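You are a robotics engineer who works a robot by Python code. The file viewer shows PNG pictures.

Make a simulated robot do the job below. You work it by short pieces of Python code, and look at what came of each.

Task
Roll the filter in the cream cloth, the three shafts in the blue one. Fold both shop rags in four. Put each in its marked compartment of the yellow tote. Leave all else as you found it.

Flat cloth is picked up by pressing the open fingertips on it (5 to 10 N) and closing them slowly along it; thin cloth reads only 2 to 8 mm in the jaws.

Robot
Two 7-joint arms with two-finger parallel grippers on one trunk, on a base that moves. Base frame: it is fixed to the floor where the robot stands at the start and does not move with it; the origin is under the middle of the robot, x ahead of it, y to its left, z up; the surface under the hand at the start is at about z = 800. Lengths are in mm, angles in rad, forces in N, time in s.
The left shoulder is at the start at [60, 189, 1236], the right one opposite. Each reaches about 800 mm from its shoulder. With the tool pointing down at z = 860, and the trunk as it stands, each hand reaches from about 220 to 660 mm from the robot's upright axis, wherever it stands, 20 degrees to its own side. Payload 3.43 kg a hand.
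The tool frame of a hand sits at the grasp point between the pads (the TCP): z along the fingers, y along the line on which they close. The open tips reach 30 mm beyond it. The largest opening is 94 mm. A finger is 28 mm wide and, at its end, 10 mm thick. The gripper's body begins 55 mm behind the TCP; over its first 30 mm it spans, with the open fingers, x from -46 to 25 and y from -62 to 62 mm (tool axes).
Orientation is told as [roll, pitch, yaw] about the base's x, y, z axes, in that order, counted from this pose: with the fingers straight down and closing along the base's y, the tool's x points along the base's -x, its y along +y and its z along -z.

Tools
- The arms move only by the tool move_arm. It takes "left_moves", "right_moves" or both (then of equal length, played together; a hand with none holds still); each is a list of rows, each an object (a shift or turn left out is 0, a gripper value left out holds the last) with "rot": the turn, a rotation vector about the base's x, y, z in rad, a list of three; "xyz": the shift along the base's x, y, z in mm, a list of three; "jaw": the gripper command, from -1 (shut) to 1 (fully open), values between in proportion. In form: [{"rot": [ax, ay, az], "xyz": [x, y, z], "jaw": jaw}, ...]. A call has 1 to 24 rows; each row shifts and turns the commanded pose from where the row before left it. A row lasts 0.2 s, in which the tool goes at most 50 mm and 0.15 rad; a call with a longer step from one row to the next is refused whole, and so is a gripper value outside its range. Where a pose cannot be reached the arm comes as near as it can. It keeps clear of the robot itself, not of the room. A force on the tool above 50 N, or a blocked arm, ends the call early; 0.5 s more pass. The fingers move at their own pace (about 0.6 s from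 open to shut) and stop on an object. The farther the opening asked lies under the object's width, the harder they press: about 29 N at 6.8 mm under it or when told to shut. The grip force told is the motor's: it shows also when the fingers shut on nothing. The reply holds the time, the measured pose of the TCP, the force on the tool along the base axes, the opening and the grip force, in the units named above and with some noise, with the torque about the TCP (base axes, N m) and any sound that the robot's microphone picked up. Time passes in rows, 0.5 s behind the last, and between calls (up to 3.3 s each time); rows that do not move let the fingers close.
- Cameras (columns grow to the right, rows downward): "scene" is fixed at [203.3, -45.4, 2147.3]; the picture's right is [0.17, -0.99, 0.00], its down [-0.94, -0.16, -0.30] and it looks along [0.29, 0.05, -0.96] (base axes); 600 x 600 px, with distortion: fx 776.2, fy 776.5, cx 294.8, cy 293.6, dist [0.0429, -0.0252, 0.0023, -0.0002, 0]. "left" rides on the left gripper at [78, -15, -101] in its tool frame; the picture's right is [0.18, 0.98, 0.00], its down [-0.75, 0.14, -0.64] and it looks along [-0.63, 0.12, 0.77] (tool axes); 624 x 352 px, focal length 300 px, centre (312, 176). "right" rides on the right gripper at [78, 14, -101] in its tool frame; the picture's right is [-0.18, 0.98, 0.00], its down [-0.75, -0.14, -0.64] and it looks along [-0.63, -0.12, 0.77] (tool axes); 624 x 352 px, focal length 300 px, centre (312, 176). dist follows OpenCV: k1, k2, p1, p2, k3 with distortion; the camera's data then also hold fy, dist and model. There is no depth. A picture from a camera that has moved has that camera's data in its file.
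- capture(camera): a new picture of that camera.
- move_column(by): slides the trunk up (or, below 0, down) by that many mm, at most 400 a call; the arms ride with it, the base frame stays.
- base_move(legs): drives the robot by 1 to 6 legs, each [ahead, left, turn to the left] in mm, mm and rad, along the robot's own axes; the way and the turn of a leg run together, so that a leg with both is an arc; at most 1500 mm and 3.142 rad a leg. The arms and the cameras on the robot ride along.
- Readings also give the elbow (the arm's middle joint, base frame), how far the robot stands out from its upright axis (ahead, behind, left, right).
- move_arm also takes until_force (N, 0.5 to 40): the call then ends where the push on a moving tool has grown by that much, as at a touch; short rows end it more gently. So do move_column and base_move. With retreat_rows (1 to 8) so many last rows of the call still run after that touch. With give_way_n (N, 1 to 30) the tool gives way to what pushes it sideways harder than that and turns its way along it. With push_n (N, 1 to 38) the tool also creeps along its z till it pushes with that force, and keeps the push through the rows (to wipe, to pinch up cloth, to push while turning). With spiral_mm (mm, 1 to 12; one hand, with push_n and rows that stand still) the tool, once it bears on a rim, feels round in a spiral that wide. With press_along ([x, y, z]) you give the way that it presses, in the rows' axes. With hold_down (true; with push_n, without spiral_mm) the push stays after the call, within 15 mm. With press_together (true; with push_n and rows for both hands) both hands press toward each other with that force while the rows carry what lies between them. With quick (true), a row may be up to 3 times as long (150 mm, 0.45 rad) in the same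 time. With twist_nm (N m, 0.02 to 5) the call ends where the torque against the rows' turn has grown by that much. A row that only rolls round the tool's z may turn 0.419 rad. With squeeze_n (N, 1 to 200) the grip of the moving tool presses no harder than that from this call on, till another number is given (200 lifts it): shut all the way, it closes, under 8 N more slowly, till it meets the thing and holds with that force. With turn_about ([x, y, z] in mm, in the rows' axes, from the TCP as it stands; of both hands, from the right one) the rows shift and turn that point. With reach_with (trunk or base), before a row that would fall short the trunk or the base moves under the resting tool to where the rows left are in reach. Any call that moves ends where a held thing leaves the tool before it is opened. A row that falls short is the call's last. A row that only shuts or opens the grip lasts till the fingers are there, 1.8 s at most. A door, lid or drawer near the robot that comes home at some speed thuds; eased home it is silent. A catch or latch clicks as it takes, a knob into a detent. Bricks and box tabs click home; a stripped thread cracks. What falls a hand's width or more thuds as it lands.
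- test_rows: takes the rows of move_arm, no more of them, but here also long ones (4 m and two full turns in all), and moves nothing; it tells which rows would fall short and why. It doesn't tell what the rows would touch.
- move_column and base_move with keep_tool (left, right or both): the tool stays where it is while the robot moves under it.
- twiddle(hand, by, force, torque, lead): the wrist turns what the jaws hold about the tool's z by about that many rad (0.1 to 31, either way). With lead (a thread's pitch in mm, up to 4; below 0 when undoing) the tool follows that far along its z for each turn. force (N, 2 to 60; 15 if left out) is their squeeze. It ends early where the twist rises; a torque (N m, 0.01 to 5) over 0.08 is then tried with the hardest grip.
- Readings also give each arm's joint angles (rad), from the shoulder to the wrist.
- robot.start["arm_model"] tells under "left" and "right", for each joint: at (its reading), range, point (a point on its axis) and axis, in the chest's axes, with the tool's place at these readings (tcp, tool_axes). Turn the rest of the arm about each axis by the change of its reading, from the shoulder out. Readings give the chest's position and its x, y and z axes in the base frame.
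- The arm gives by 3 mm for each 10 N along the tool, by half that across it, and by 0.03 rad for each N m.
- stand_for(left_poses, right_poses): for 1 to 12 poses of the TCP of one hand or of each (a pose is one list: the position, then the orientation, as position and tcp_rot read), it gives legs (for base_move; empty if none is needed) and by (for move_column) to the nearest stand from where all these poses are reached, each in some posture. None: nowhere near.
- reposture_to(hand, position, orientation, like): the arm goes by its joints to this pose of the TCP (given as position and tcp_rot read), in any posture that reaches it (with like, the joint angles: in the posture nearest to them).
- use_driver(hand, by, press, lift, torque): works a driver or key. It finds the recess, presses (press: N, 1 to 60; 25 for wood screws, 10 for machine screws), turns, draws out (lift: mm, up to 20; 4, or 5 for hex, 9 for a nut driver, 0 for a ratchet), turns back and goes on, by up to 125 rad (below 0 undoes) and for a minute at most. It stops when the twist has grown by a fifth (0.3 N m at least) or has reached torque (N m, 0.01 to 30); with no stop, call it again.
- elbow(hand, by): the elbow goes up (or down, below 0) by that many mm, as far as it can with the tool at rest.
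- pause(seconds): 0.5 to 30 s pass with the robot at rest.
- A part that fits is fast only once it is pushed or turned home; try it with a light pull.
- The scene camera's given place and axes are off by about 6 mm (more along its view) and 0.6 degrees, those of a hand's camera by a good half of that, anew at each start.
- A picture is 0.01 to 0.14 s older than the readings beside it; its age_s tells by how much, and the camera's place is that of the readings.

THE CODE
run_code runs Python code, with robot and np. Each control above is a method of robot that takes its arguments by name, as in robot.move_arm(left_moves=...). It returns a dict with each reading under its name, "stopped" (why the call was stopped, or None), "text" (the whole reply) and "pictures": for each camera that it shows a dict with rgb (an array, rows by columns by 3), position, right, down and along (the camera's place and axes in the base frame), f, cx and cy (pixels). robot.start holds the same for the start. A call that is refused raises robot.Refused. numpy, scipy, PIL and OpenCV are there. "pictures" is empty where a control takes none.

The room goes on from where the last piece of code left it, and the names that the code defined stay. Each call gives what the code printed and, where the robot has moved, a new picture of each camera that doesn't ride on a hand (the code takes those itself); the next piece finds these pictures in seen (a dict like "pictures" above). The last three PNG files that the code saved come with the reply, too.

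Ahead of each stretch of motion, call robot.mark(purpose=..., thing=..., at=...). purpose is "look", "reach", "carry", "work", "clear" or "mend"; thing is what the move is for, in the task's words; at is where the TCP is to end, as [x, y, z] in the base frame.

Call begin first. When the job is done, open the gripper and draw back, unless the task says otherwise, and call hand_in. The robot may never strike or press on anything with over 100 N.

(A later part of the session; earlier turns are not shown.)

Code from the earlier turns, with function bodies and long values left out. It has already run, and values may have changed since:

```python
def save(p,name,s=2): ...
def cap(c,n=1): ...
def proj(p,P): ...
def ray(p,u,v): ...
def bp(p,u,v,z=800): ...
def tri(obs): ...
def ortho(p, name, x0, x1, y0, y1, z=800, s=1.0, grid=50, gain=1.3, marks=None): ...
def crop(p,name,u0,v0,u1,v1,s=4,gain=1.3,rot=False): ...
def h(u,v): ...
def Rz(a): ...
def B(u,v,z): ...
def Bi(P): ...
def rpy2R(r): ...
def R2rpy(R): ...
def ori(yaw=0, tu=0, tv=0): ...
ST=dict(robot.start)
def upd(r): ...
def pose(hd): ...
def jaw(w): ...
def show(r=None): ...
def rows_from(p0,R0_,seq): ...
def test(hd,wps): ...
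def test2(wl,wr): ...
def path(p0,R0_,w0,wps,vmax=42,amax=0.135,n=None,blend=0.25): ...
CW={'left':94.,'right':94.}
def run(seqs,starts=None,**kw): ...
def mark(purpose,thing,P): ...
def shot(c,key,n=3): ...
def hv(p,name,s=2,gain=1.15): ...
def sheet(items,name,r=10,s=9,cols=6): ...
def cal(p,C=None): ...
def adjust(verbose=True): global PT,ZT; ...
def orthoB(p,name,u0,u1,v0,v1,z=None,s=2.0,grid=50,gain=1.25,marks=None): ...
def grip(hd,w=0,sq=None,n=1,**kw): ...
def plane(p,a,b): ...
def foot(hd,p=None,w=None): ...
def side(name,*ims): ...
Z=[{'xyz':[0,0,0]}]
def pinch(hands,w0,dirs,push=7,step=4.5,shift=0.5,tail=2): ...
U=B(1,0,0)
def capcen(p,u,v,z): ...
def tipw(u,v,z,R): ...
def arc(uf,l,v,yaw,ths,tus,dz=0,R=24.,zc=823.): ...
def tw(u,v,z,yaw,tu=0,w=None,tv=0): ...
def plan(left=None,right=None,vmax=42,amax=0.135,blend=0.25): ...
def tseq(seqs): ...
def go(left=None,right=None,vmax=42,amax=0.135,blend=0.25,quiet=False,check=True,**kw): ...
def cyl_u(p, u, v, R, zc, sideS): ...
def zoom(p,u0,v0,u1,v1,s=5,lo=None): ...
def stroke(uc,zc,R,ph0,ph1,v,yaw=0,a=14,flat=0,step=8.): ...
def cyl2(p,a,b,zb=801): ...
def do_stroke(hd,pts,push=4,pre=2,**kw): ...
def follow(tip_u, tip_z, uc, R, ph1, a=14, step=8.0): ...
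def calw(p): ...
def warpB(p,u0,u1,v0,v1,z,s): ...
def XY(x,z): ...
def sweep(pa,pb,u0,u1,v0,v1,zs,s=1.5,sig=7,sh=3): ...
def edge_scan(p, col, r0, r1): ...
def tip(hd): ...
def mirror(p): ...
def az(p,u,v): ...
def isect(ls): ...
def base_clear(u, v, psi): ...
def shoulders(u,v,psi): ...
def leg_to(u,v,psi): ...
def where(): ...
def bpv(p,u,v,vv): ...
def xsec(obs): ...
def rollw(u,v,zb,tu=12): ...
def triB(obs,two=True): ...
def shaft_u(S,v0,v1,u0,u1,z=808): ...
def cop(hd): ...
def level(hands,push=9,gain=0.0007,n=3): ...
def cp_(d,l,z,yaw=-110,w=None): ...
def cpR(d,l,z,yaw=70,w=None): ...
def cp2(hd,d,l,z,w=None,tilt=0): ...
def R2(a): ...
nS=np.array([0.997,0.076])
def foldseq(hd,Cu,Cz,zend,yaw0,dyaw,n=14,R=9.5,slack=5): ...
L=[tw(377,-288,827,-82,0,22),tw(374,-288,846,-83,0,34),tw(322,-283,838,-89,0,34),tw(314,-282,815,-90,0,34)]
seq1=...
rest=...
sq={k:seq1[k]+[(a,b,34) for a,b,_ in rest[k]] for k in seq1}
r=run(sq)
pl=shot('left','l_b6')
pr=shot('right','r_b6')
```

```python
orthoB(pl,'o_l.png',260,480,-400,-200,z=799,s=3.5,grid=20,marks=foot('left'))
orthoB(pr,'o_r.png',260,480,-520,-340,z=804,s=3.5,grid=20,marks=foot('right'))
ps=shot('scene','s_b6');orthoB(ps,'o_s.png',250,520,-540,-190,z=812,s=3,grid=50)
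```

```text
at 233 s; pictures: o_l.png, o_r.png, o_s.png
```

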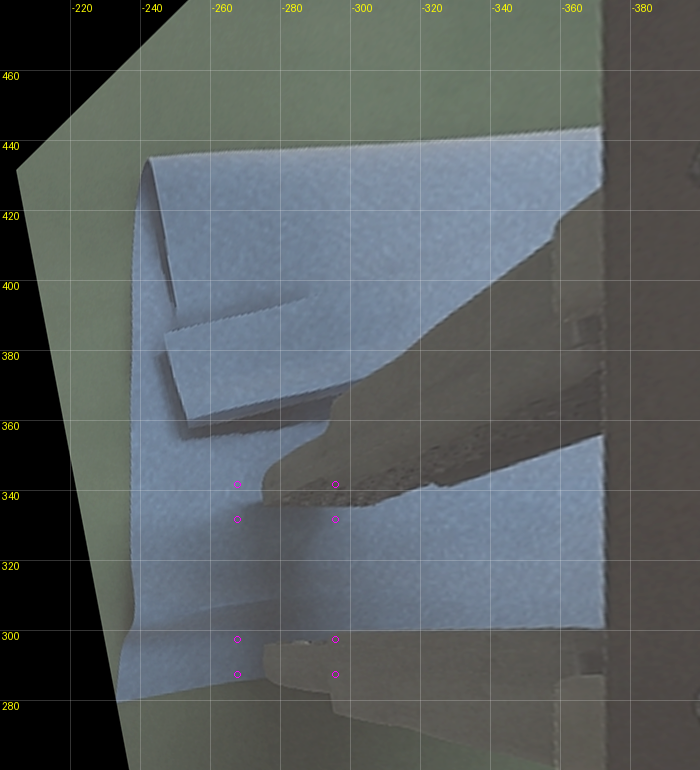

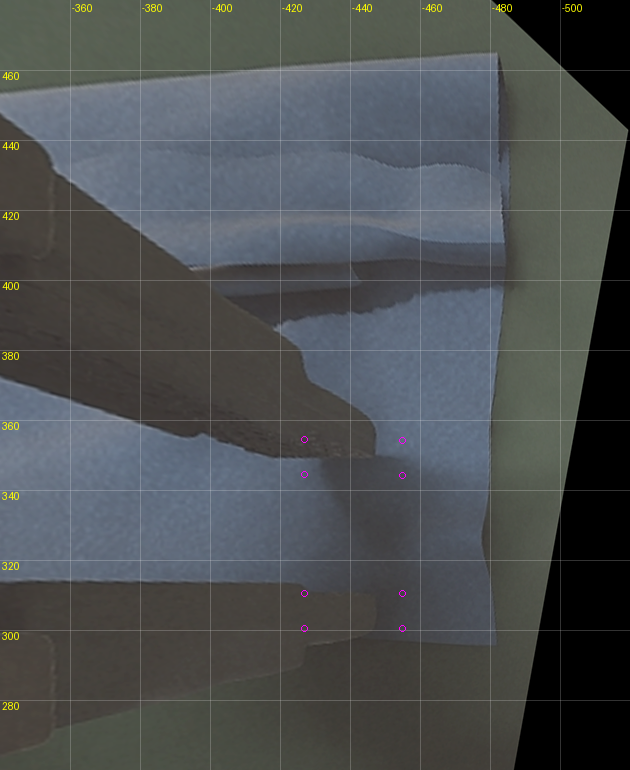

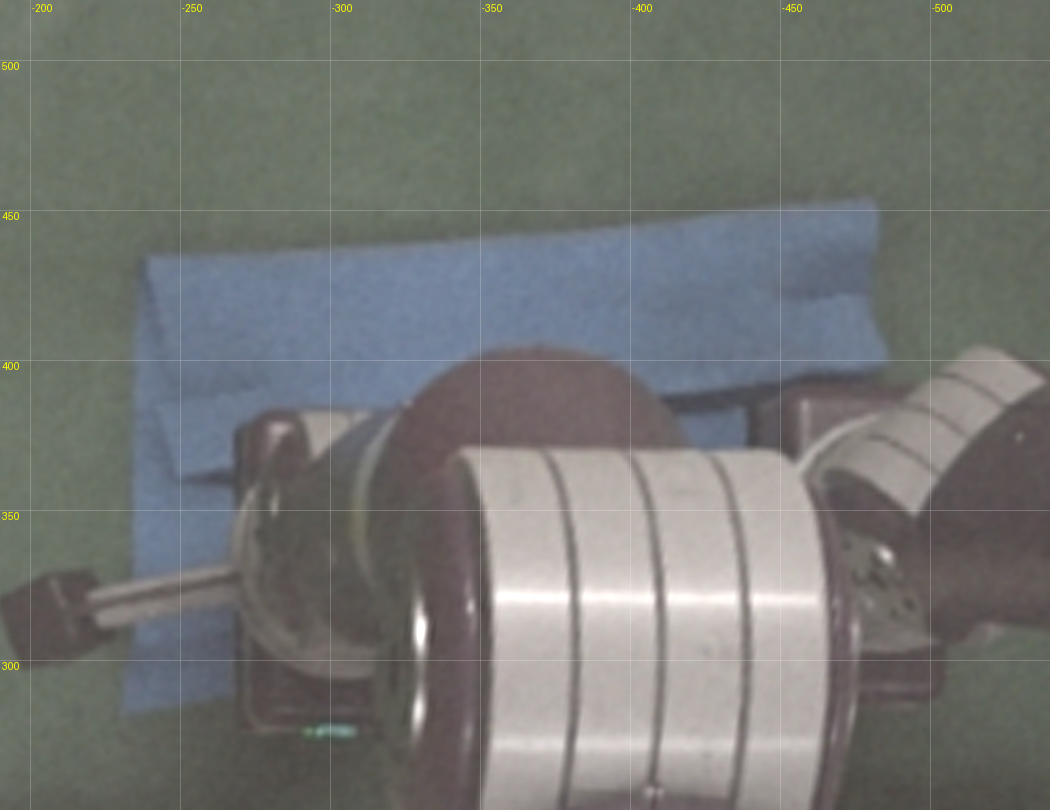

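```python
TARE={}
def tare(hds):
    for hd in hds: TARE[hd]=(np.array(ST[hd+'_force']),np.array(ST[hd+'_moment']))
def cop2(hd):
    p,R=pose(hd);F=np.array(ST[hd+'_force'])-TARE[hd][0];M=(np.array(ST[hd+'_moment'])-TARE[hd][1])*1000
    Ft=R.T@F;Mt=R.T@M
    y=(Mt[0]+30*Ft[1])/Ft[2];x=(30*Ft[0]-Mt[1])/Ft[2];return round(float(x),1),round(float(y),1),round(float(-Ft[2]),1)
tare(['left','right']);print(TARE)
wl=tw(313.5,-282,800.5,-90);wr=tw(324.5,-441,805.5,90)
mark('reach','near edge of the blue cloth',wl[0])
go(left=[wl],right=[wr],vmax=8,quiet=True)
r=upd(robot.move_arm(left_moves=Z*5,right_moves=Z*5,push_n=9));show(r)
print(cop2('left'),cop2('right'),cop('left'),cop('right'),tip('left'),tip('right'))
```

```text
{'left': (array([-0.3,  0. , -0.2]), array([ 0.  , -0.03,  0.01])), 'right': (array([ 0.8, -0.2,  0.5]), array([ 0.02,  0.09, -0.01]))}
t 235.5 stopped None
  left uvz [ 313.3 -282.2  828.9] rpy [ -0.3   0.2 -90.1] F [0.3 1.2 8.6] w 34.3 g 0.0
  right uvz [ 324.4 -440.4  832. ] rpy [-0.2 -0.1 90. ] F [ 0.2 -0.4  8. ] w 33.8 g 0.1
  > left joints allow a turn about the tool's z of: [4.189, -6.283]
  > right joints allow a turn about the tool's z of: [3.84, -2.094]
(-0.3, -26.6, 8.8) (5.9, -3.3, 7.5) (np.float64(-1.3), np.float64(-22.9), np.float64(8.6)) (np.float64(-0.9), np.float64(10.0), np.float64(8.0)) [ 313.10249729 -282.08119671  798.900615  ] [ 324.44501854 -440.36332628  802.000195  ]
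at 236 s; pictures: scene
```

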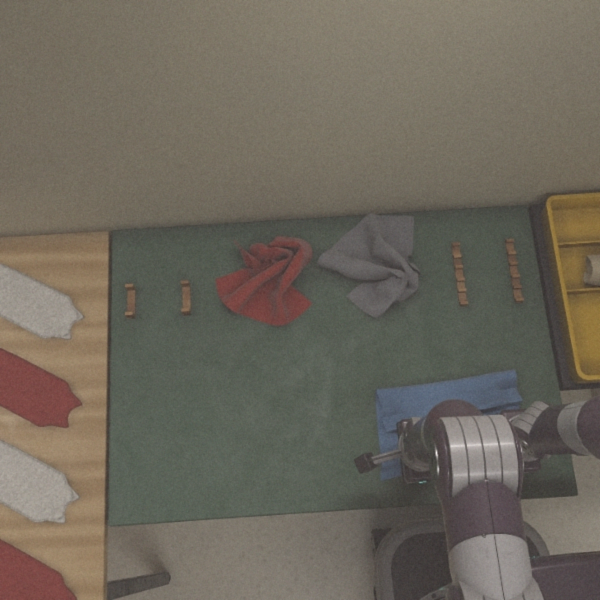

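```python
level(['left'],push=9,gain=0.0006)
print(cop2('left'),cop2('right'));show(ST)
```

```text
{'left': (np.float64(-4.2), np.float64(0.1), np.float64(7.6))}
(-2.9, -4.8, 7.8) (6.3, -2.8, 8.0)
t 236.3 stopped None
  left uvz [ 313.4 -282.   828.8] rpy [ -0.7   0.2 -90.1] F [ 0.4 -0.4  7.6] w 34.3 g 0.0
  right uvz [ 324.3 -440.5  832. ] rpy [-0.2 -0.2 90. ] F [-0.  -0.1  8.5] w 33.8 g 0.1
  > left joints allow a turn about the tool's z of: [4.189, -6.283]
at 236 s; pictures: scene
```

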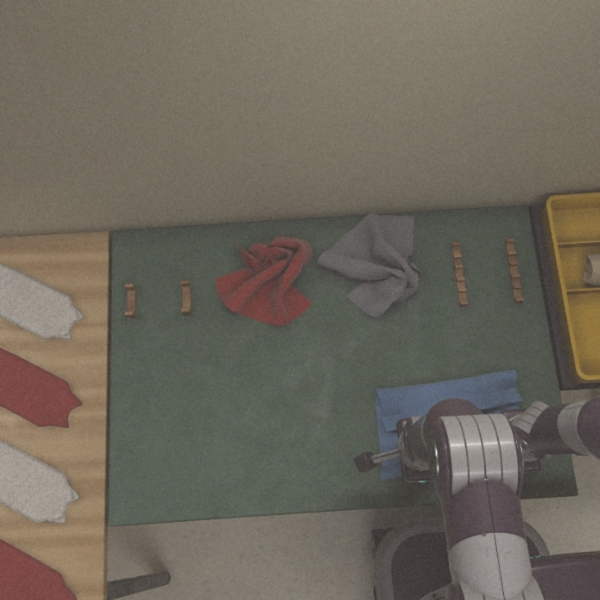

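```python
mark('work','pinch the near edge of the blue cloth',pose('left')[0]+U*15)
pinch(['left','right'],34,{'left':U,'right':U},push=9)
pl=shot('left','l_b7');pr=shot('right','r_b7');hv(pl,'hl.png');hv(pr,'hr.png');print(tip('left'),tip('right'))
```

```text
t 238.6 stopped None
  left uvz [ 328.3 -281.7  828.5] rpy [ -0.9   0.  -90.2] F [-0.8 -0.9  6.5] w 1.8 g 28.7
  right uvz [ 339.3 -440.   831.8] rpy [ 0.  -0.1 89.9] F [-1.7  0.  10.6] w 7.0 g 18.3
  > left joints allow a turn about the tool's z of: [4.189, -6.283]
  > right joints allow a turn about the tool's z of: [3.84, -2.094]
[ 327.80510441 -281.68228064  798.50383992] [ 339.26724469 -439.94963423  801.800015  ]
at 239 s; pictures: scene, hl.png, hr.png
```

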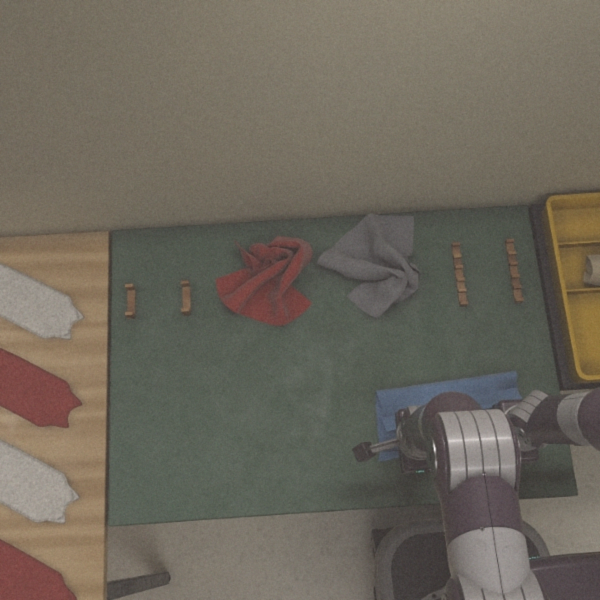

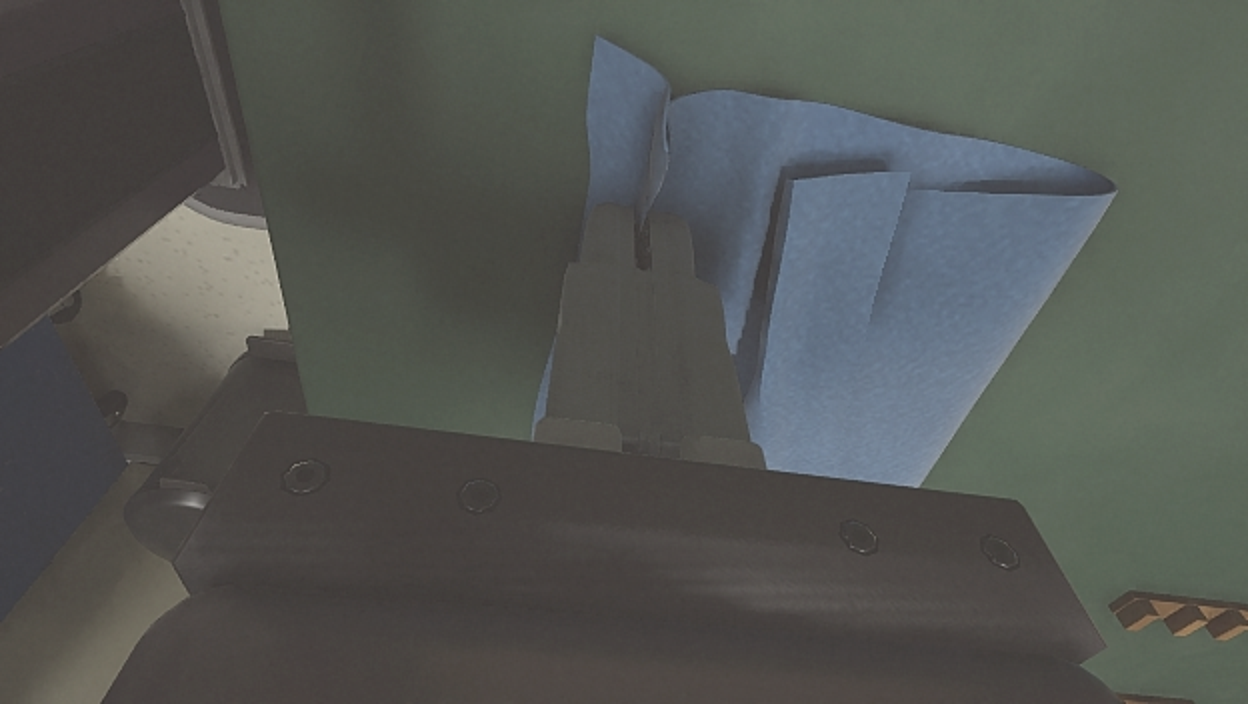

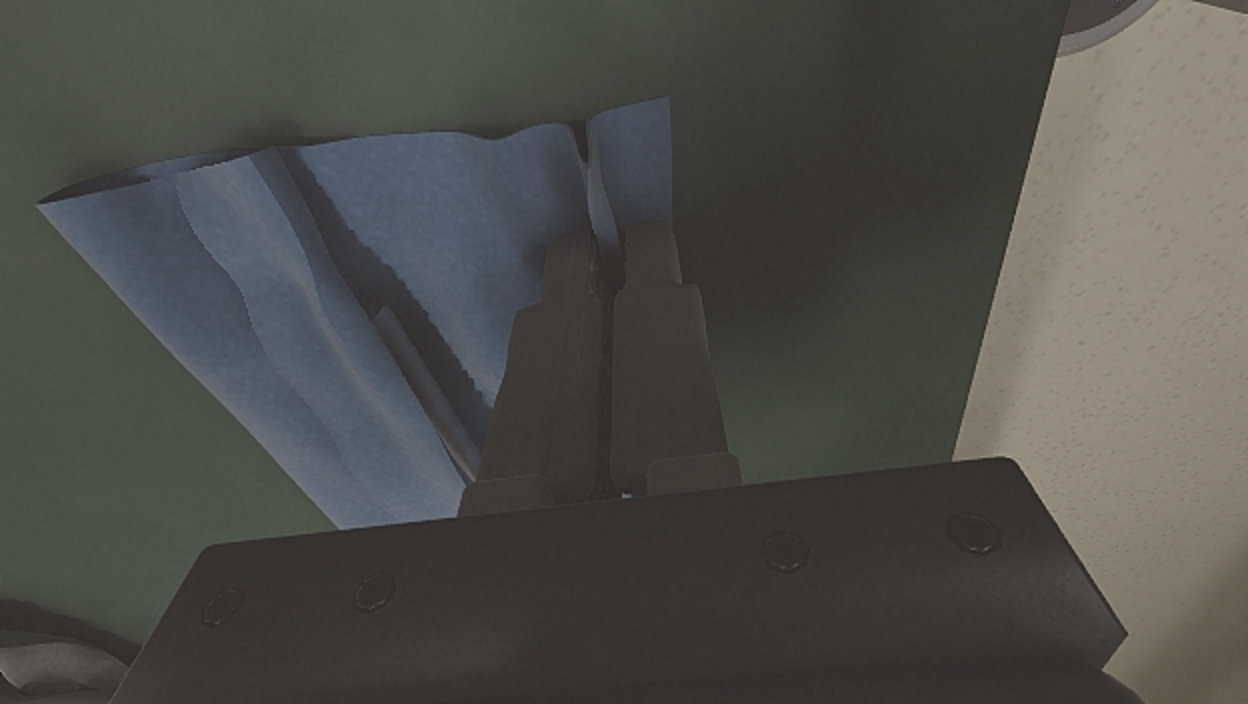

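```python
def fold2(hd,Cu,Cz,uend,zend,yaw0,n=13,R=11,slack=3):
    t=tip(hd);L0=Cu-t[0]+2;out=[]
    the=np.pi-np.arcsin((zend-Cz-R)/(L0-R*np.pi))
    prof=np.minimum(np.minimum(np.arange(1,n+1),np.arange(n,0,-1)+0.6),2.5).astype(float);ss=np.cumsum(prof)/prof.sum()
    for s in ss:
        th=the*s;L=L0-R*th-slack*min(1,s*3)*(1-s**4)-2*(1-s)
        x=R*np.sin(th)+L*np.cos(th);z=Cz-R*np.cos(th)+L*np.sin(th)
        out.append([Cu-x,t[1],max(z,t[2]+6)])
    a=np.array(out[-1]);m=4
    for i in range(m): out.append(list(a+(np.array([uend,t[1],zend])-a)*[0.3,0.58,0.82,1][i]))
    return [tw(*q,yaw0+2*i/len(out)) for i,q in enumerate(out)]
sq={'left':fold2('left',389,807.5,440,828,-90),'right':fold2('right',408,812,456,832,90)}
for hd in sq: print(hd,[np.round(Bi(p+Q[:,2]*30)).tolist() for p,Q,_ in sq[hd]])
print(tseq(sq))
mark('work','roll the blue cloth round the shafts',sq['left'][-1][0])
r=run(sq);show(r)
pl=shot('left','l_b8');pr=shot('right','r_b8');hv(pl,'hl.png');hv(pr,'hr.png');print(tip('left'),tip('right'))
```

```text
left [[328.0, -282.0, 805.0], [331.0, -282.0, 813.0], [337.0, -282.0, 825.0], [344.0, -282.0, 835.0], [354.0, -282.0, 842.0], [363.0, -282.0, 847.0], [374.0, -282.0, 849.0], [384.0, -282.0, 850.0], [393.0, -282.0, 848.0], [401.0, -282.0, 844.0], [408.0, -282.0, 839.0], [413.0, -282.0, 833.0], [416.0, -282.0, 829.0], [423.0, -282.0, 828.0], [430.0, -282.0, 828.0], [436.0, -282.0, 828.0], [440.0, -282.0, 828.0]]
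right [[340.0, -440.0, 808.0], [343.0, -440.0, 820.0], [350.0, -440.0, 834.0], [359.0, -440.0, 845.0], [370.0, -440.0, 853.0], [382.0, -440.0, 859.0], [394.0, -440.0, 862.0], [406.0, -440.0, 861.0], [417.0, -440.0, 858.0], [427.0, -440.0, 853.0], [434.0, -440.0, 846.0], [440.0, -440.0, 838.0], [443.0, -440.0, 832.0], [447.0, -440.0, 832.0], [451.0, -440.0, 832.0], [454.0, -440.0, 832.0], [456.0, -440.0, 832.0]]
every row is in reach
t 242.5 stopped None
  left uvz [ 440.9 -281.5  854.6] rpy [  0.3  -0.1 -88.2] F [-0.3 -0.2 -0.1] w 1.8 g 29.2
  right uvz [ 457.  -440.1  858.1] rpy [ 0.3  0.2 91.9] F [0.6 0.1 0.5] w 6.8 g 17.4
  > left joints allow a turn about the tool's z of: [1.396, -4.538]
  > right joints allow a turn about the tool's z of: [4.014, -1.745]
[ 441.07419806 -281.53241719  824.600435  ] [ 456.82969848 -440.15552756  828.10051   ]
at 242 s; pictures: scene, hl.png, hr.png
```

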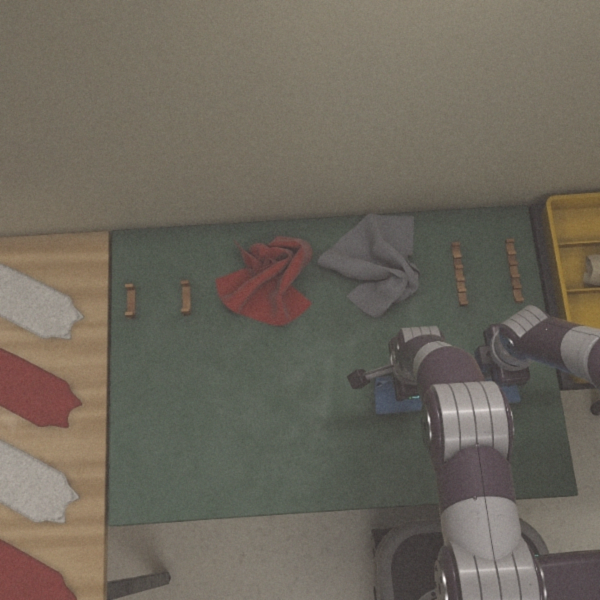

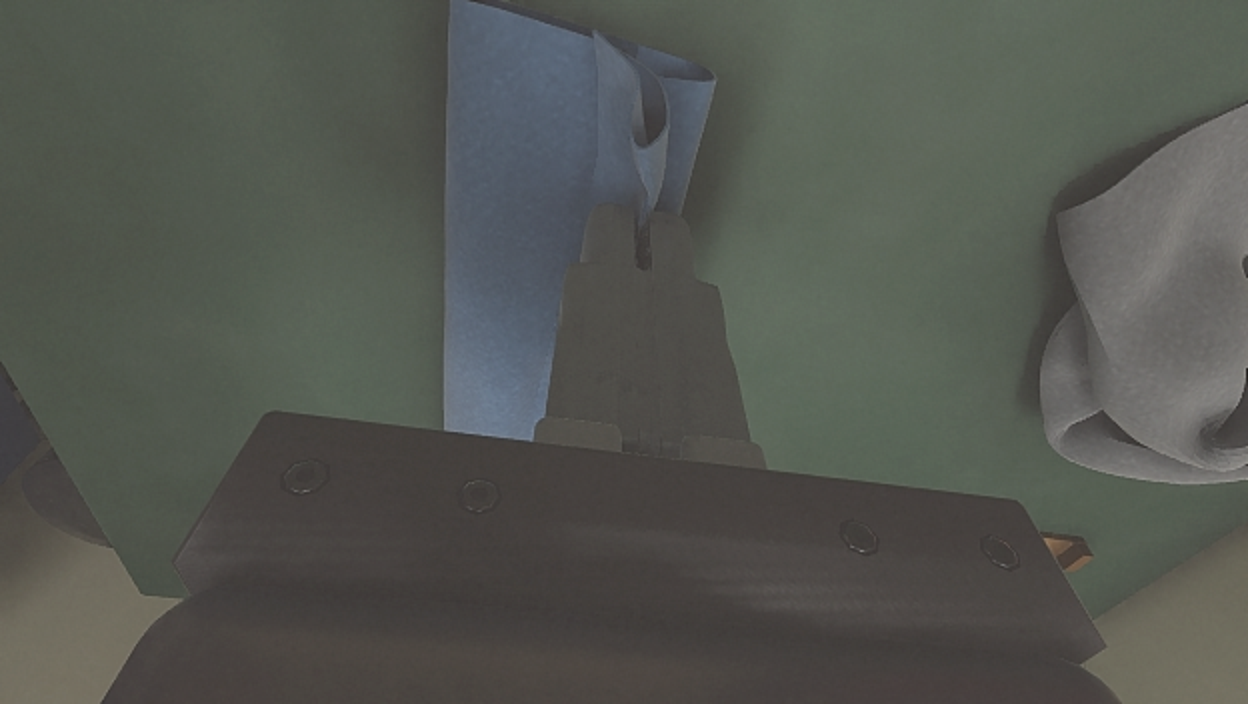

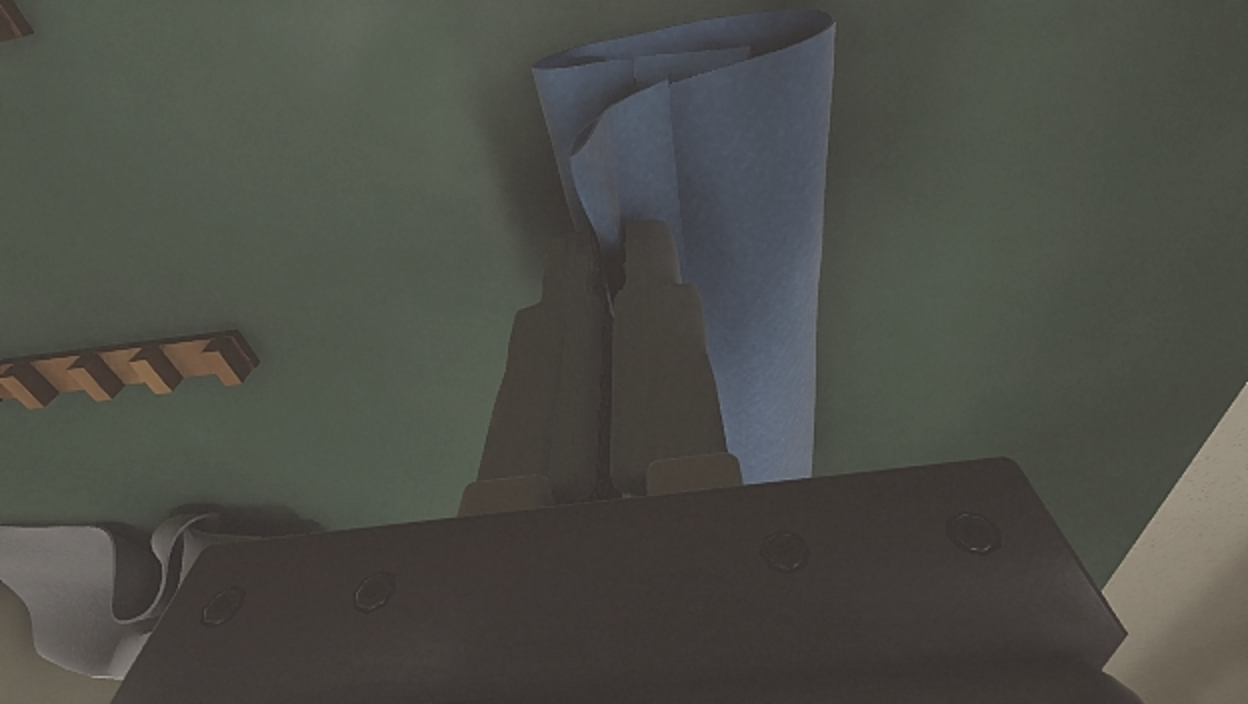

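```python
orthoB(pl,'o_l.png',360,490,-380,-210,z=808,s=4.5,grid=10,marks=foot('left'))
orthoB(pr,'o_r.png',370,500,-520,-350,z=812,s=4.5,grid=10,marks=foot('right'))
ps=shot('scene','s_b8');orthoB(ps,'o_s.png',330,520,-540,-190,z=810,s=3,grid=50)
print(where())
```

```text
base uv [   4.7 -468.4] psi 1.2 chest z 1162.9
None
at 242 s; pictures: o_l.png, o_r.png, o_s.png
```

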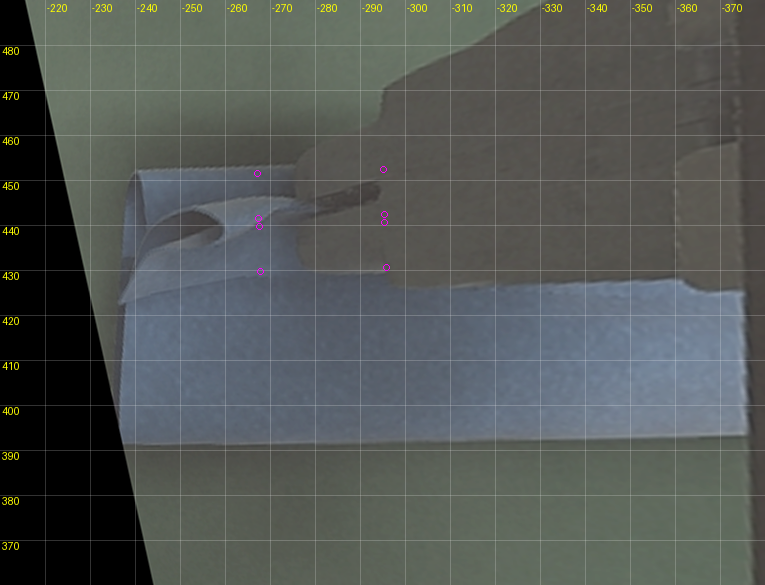

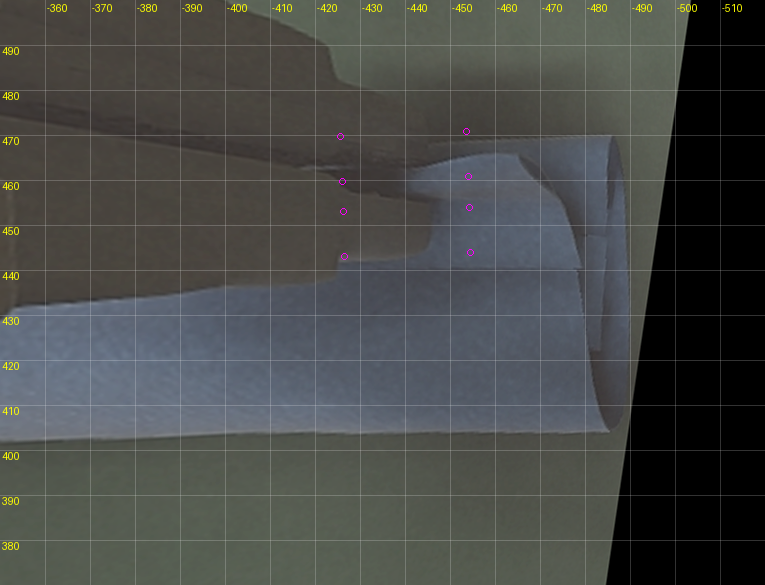

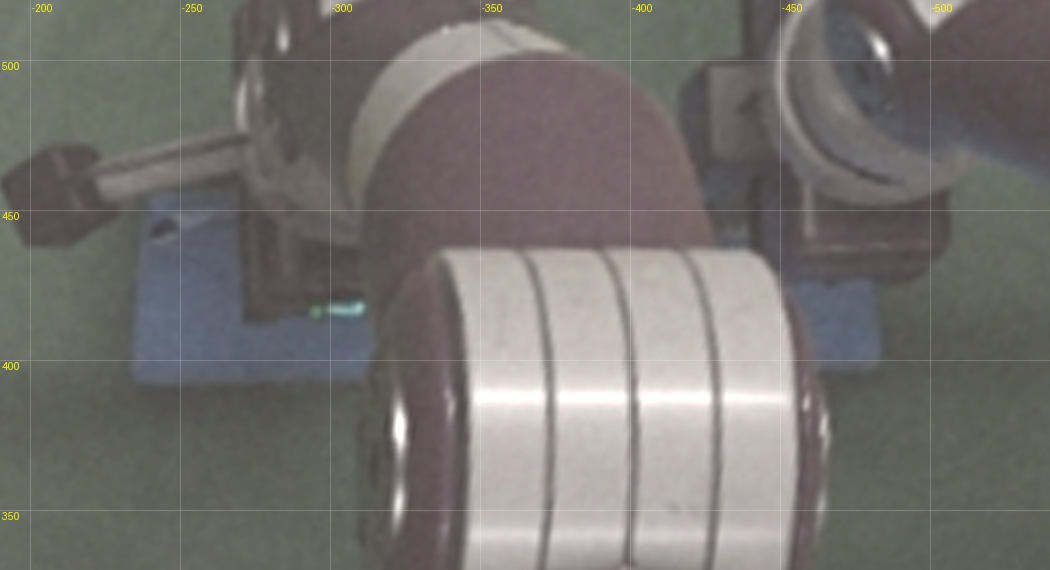

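```python
L=[(444,-281.5,825,-88,8),(450,-281.5,825,-88,14),(459,-281.5,825,-88,16),(469,-281.5,824,-88,16),(479,-281,824,-88,18),(486,-279,832,-88,30),(482,-274,846,-88,48),(465,-268,850,-88,66),(445,-264,846,-89,82),(431,-262,838,-89,90),(428,-262,832,-89,90)]
R_=[(459,-440,829,92,10),(465,-440,829,92,14),(474,-440,829,92,16),(484,-440,828,92,16),(494,-441,828,92,18),(501,-444,836,92,30),(497,-451,850,92,48),(480,-459,854,92,66),(460,-465,850,91,82),(446,-467,842,91,90),(443,-467,836,91,90)]
sq={'left':[tw(u,v,z,y,0,w) for u,v,z,y,w in L],'right':[tw(u,v,z,y,0,w) for u,v,z,y,w in R_]}
print(tseq(sq))
mark('reach','the two ends of the blue roll',sq['left'][-1][0])
r=run(sq);show(r)
pl=shot('left','l_b9');pr=shot('right','r_b9');hv(pl,'hl.png');hv(pr,'hr.png');print(tip('left'),tip('right'))
```

```text
every row is in reach
t 245.2 stopped None
  left uvz [ 428.1 -262.4  862.2] rpy [ -0.1   0.3 -88.9] F [-0.2 -0.1 -0.2] w 90.0 g 0.0
  right uvz [ 442.6 -466.8  866.3] rpy [-0.2 -0.2 91.5] F [ 0.9 -0.1  0.2] w 90.5 g 0.0
  > left joints allow a turn about the tool's z of: [1.396, -4.538]
  > right joints allow a turn about the tool's z of: [4.014, -1.745]
[ 428.05143383 -262.22530992  832.200435  ] [ 442.63919938 -466.71785713  836.300375  ]
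at 245 s; pictures: scene, hl.png, hr.png
```

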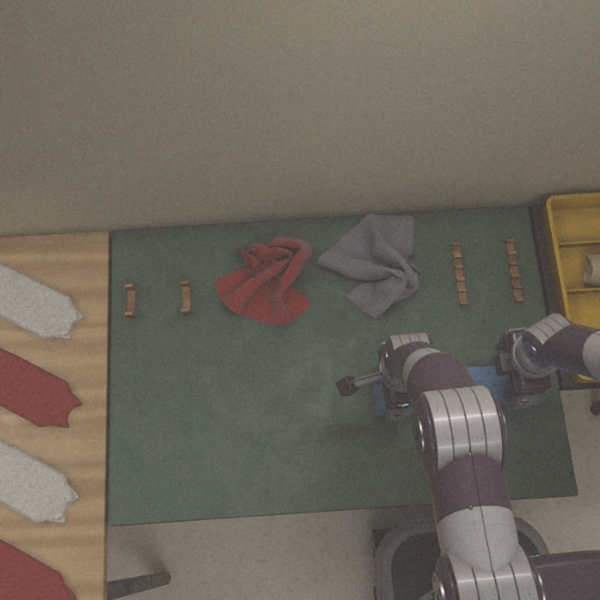

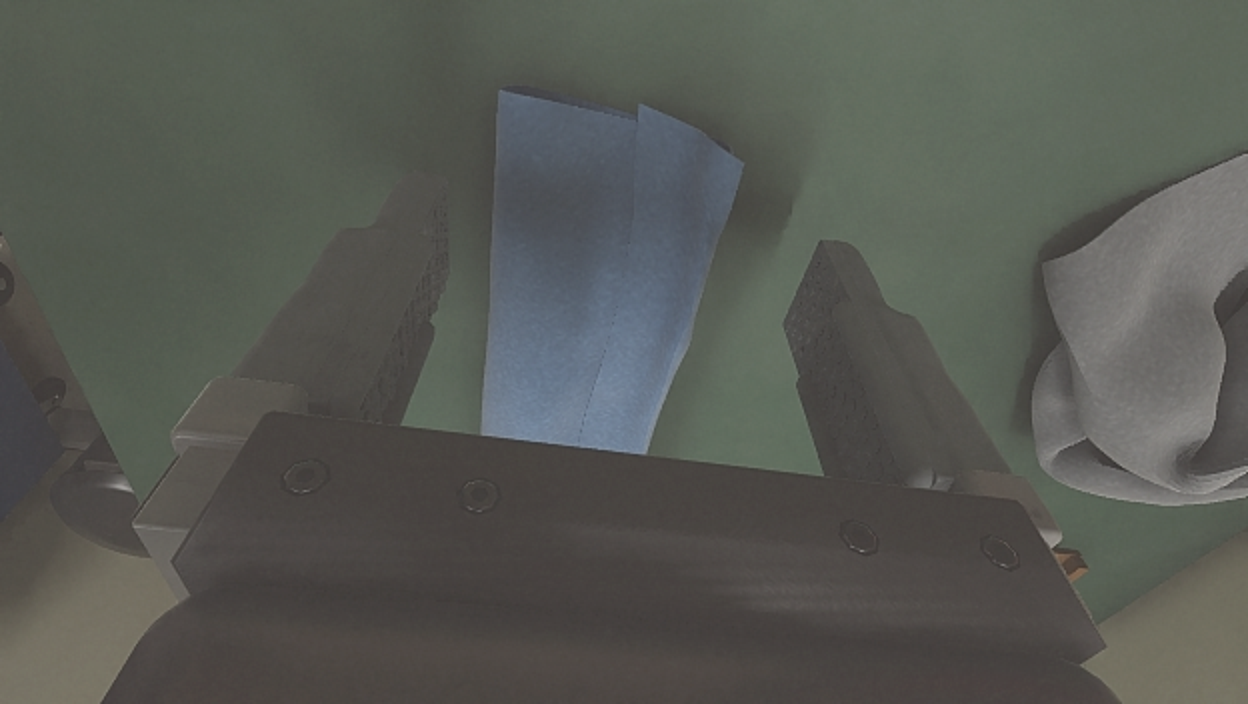

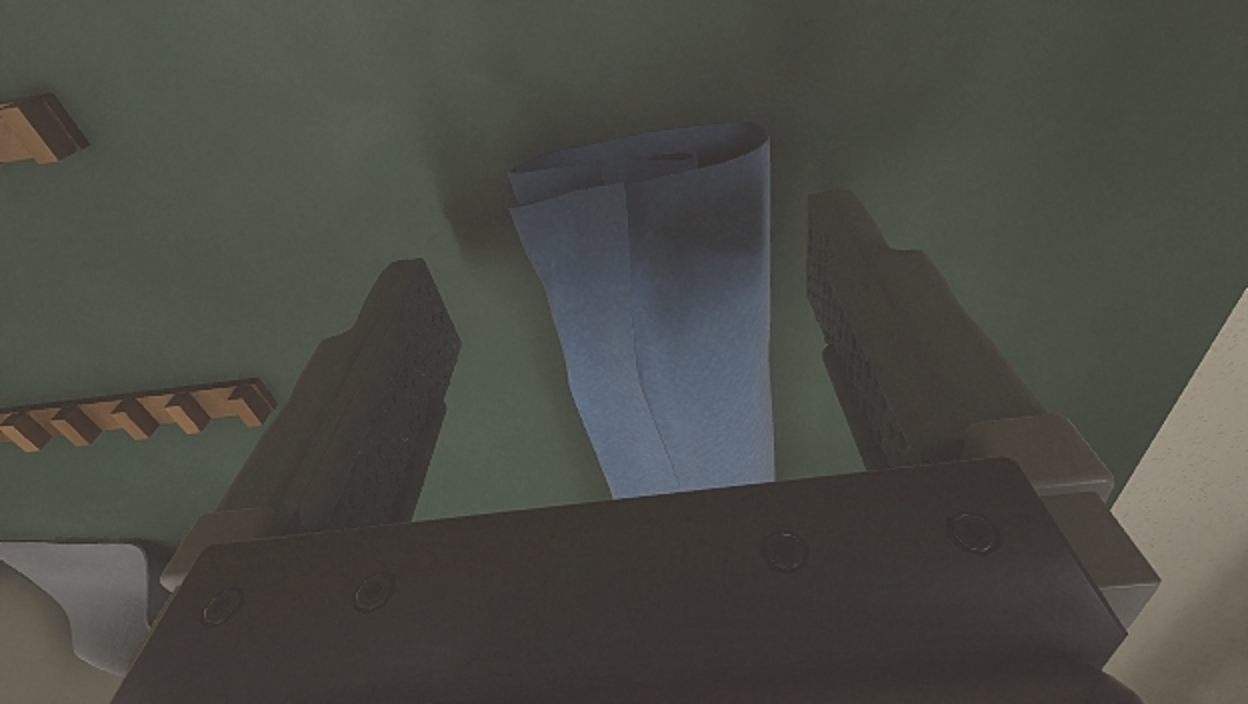

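```python
orthoB(pl,'o_l.png',360,490,-380,-210,z=810,s=4.5,grid=10,marks=foot('left'))
orthoB(pr,'o_r.png',370,500,-520,-350,z=814,s=4.5,grid=10,marks=foot('right'))
ps=shot('scene','s_b9');orthoB(ps,'o_s.png',330,800,-950,-190,z=810,s=1.6,grid=50)
```

```text
at 245 s; pictures: o_l.png, o_r.png, o_s.png
```

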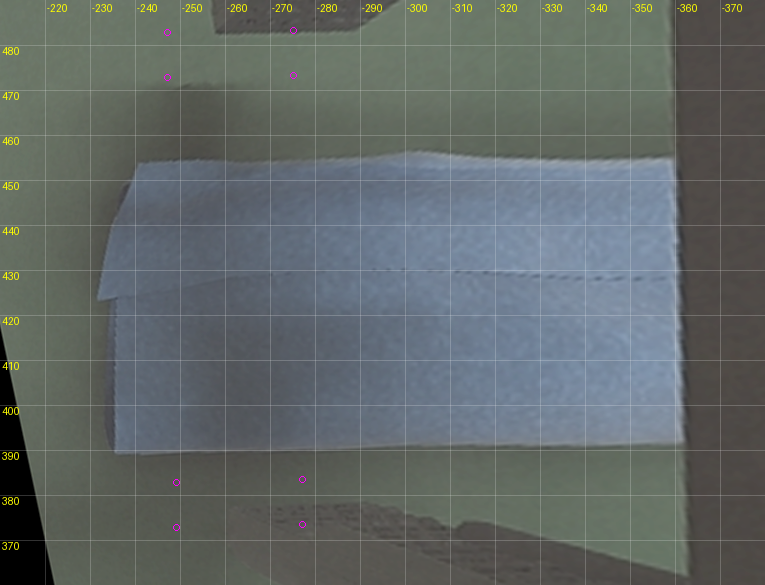

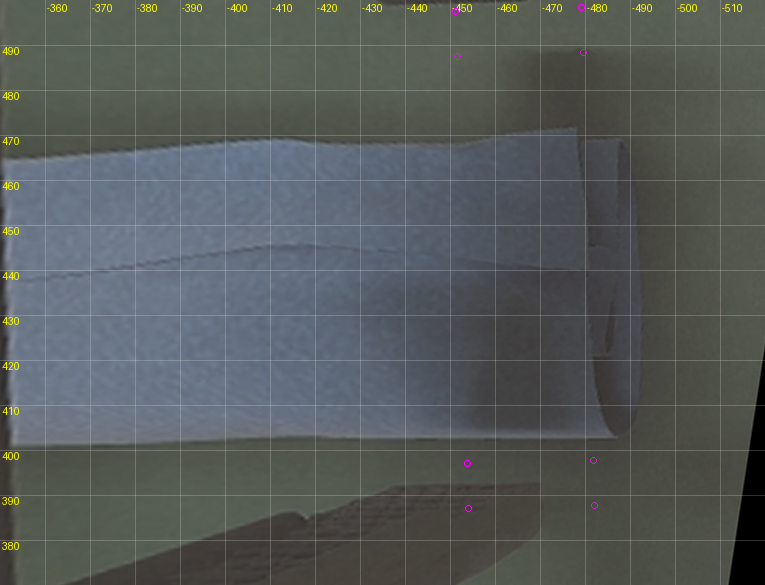

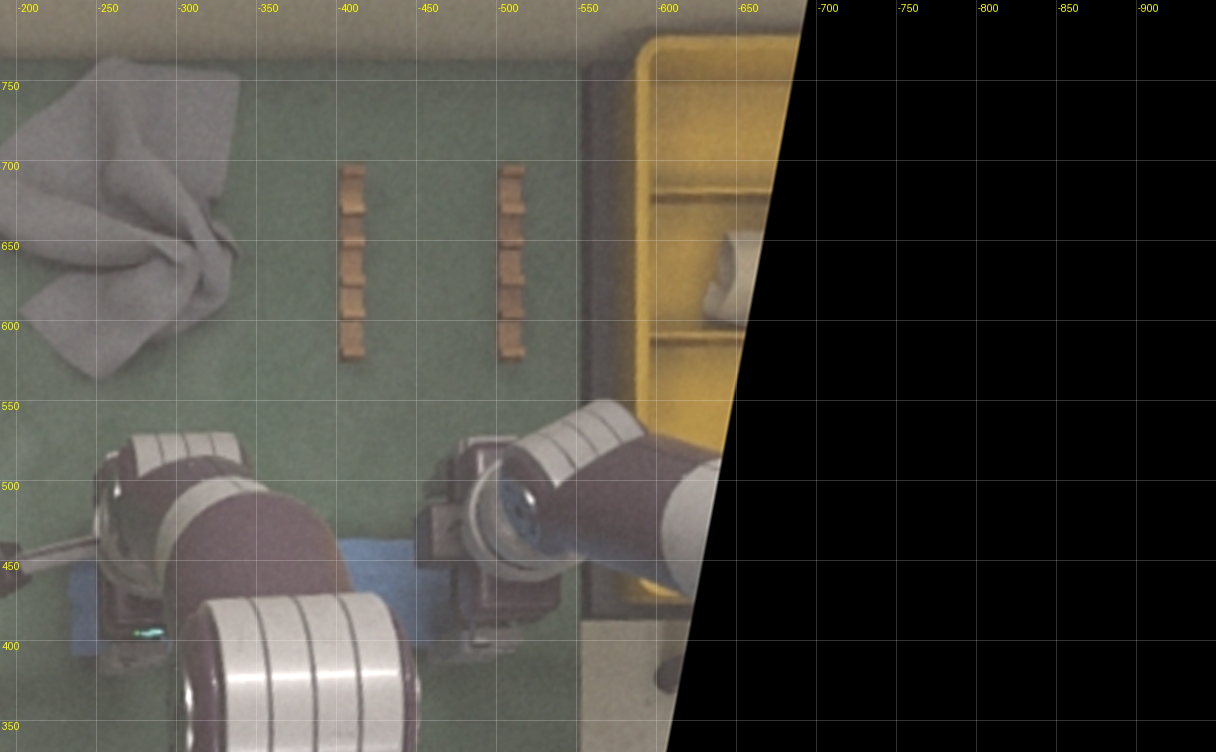

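```python
wl=tw(422,-263,800,-89,-0.5,84);wr=tw(436.5,-467.5,804,91,0.4,84)
mark('reach','the two ends of the blue roll',wl[0])
go(left=[wl],right=[wr],vmax=11,quiet=True)
ws=[80,74,67,60,53,46,39,32,25,18,11,5,0]
rows=[{'xyz':[0,0,0],'jaw':jaw(w)} for w in ws]+Z*2
r=upd(robot.move_arm(left_moves=rows,right_moves=rows,push_n=3));CW.update(left=0,right=0);show(r)
pl=shot('left','l_b10');pr=shot('right','r_b10');hv(pl,'hl.png');hv(pr,'hr.png');print(tip('left'),tip('right'))
```

```text
t 261.5 stopped None
  left uvz [ 422.  -262.8  826.6] rpy [ -0.5   0.  -88.9] F [ 0.1 -0.9  2.7] w 7.0 g 11.7
  right uvz [ 436.2 -467.9  830.9] rpy [-0.3  0.1 90.8] F [ 1.1 -1.1  2.8] w 7.3 g 14.1
  > left joints allow a turn about the tool's z of: [1.396, -4.538]
  > right joints allow a turn about the tool's z of: [4.014, -1.92]
[ 421.68763046 -262.75780012  796.60121499] [ 436.38346013 -467.95704526  800.900435  ]
at 262 s; pictures: scene, hl.png, hr.png
```

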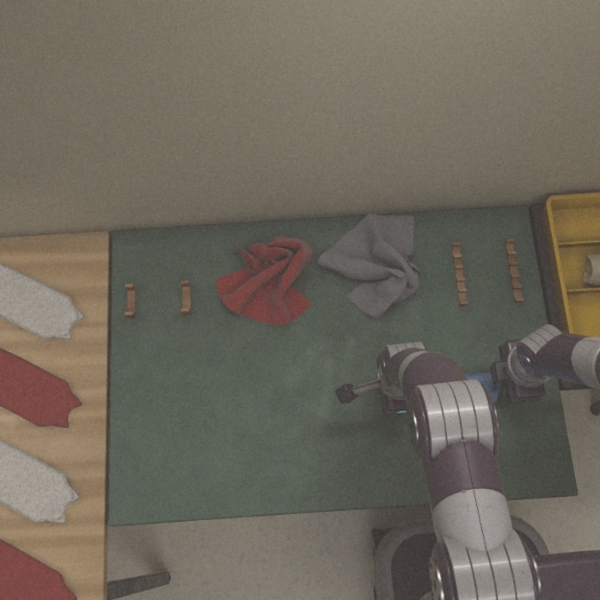

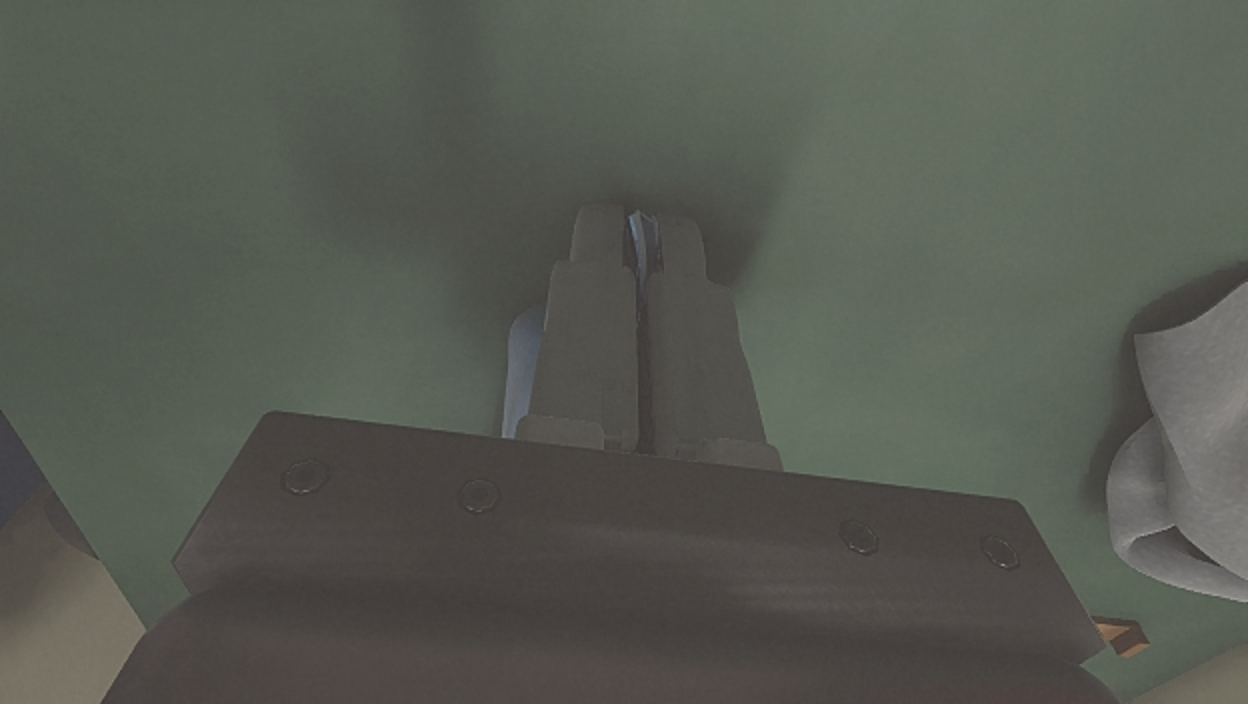

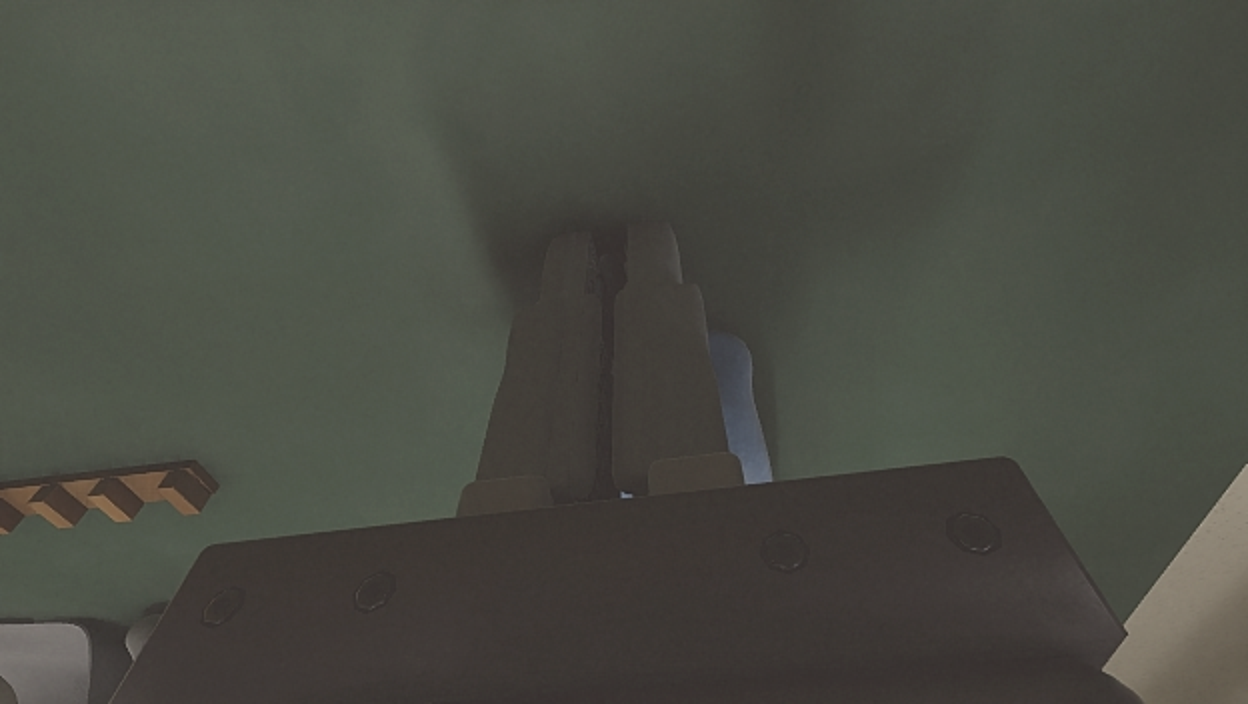

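```python
tl=tip('left');tr=tip('right')
zs=[2,5,9,14,19,24,28,30,30,30]
sq={'left':[tw(tl[0],tl[1]-1.5*z/30,tl[2]+z,-89,-0.5) for z in zs],'right':[tw(tr[0],tr[1]+1.5*z/30,tr[2]+z,91,0.4) for z in zs]}
mark('carry','blue roll with the three shafts',sq['left'][-1][0])
r=run(sq);show(r);print(Bi(np.array(ST['left_force'])),Bi(np.array(ST['right_force'])))
pl=shot('left','l_b11');pr=shot('right','r_b11');hv(pl,'hl.png');hv(pr,'hr.png');print(tip('left'),tip('right'))
ps=shot('scene','s_b11');orthoB(ps,'o_s.png',330,520,-540,-190,z=820,s=3,grid=50)
```

```text
t 263.8 stopped None
  left uvz [ 422.5 -264.1  855.6] rpy [ -0.6   0.1 -89. ] F [-0.2 -0.6 -3. ] w 6.8 g 10.9
  right uvz [ 436.7 -466.3  859.5] rpy [-0.2  0.1 90.9] F [ 0.1  0.1 -1.2] w 7.0 g 13.4
  > left joints allow a turn about the tool's z of: [1.396, -4.538]
  > right joints allow a turn about the tool's z of: [4.014, -1.92]
[-0.23681536 -0.56028429 -3.        ] [ 0.120517    0.07399765 -1.2       ]
[ 422.12549266 -264.05152183  825.60187498] [ 436.8462516  -466.32712251  829.5003    ]
at 264 s; pictures: scene, hl.png, hr.png, o_s.png
```

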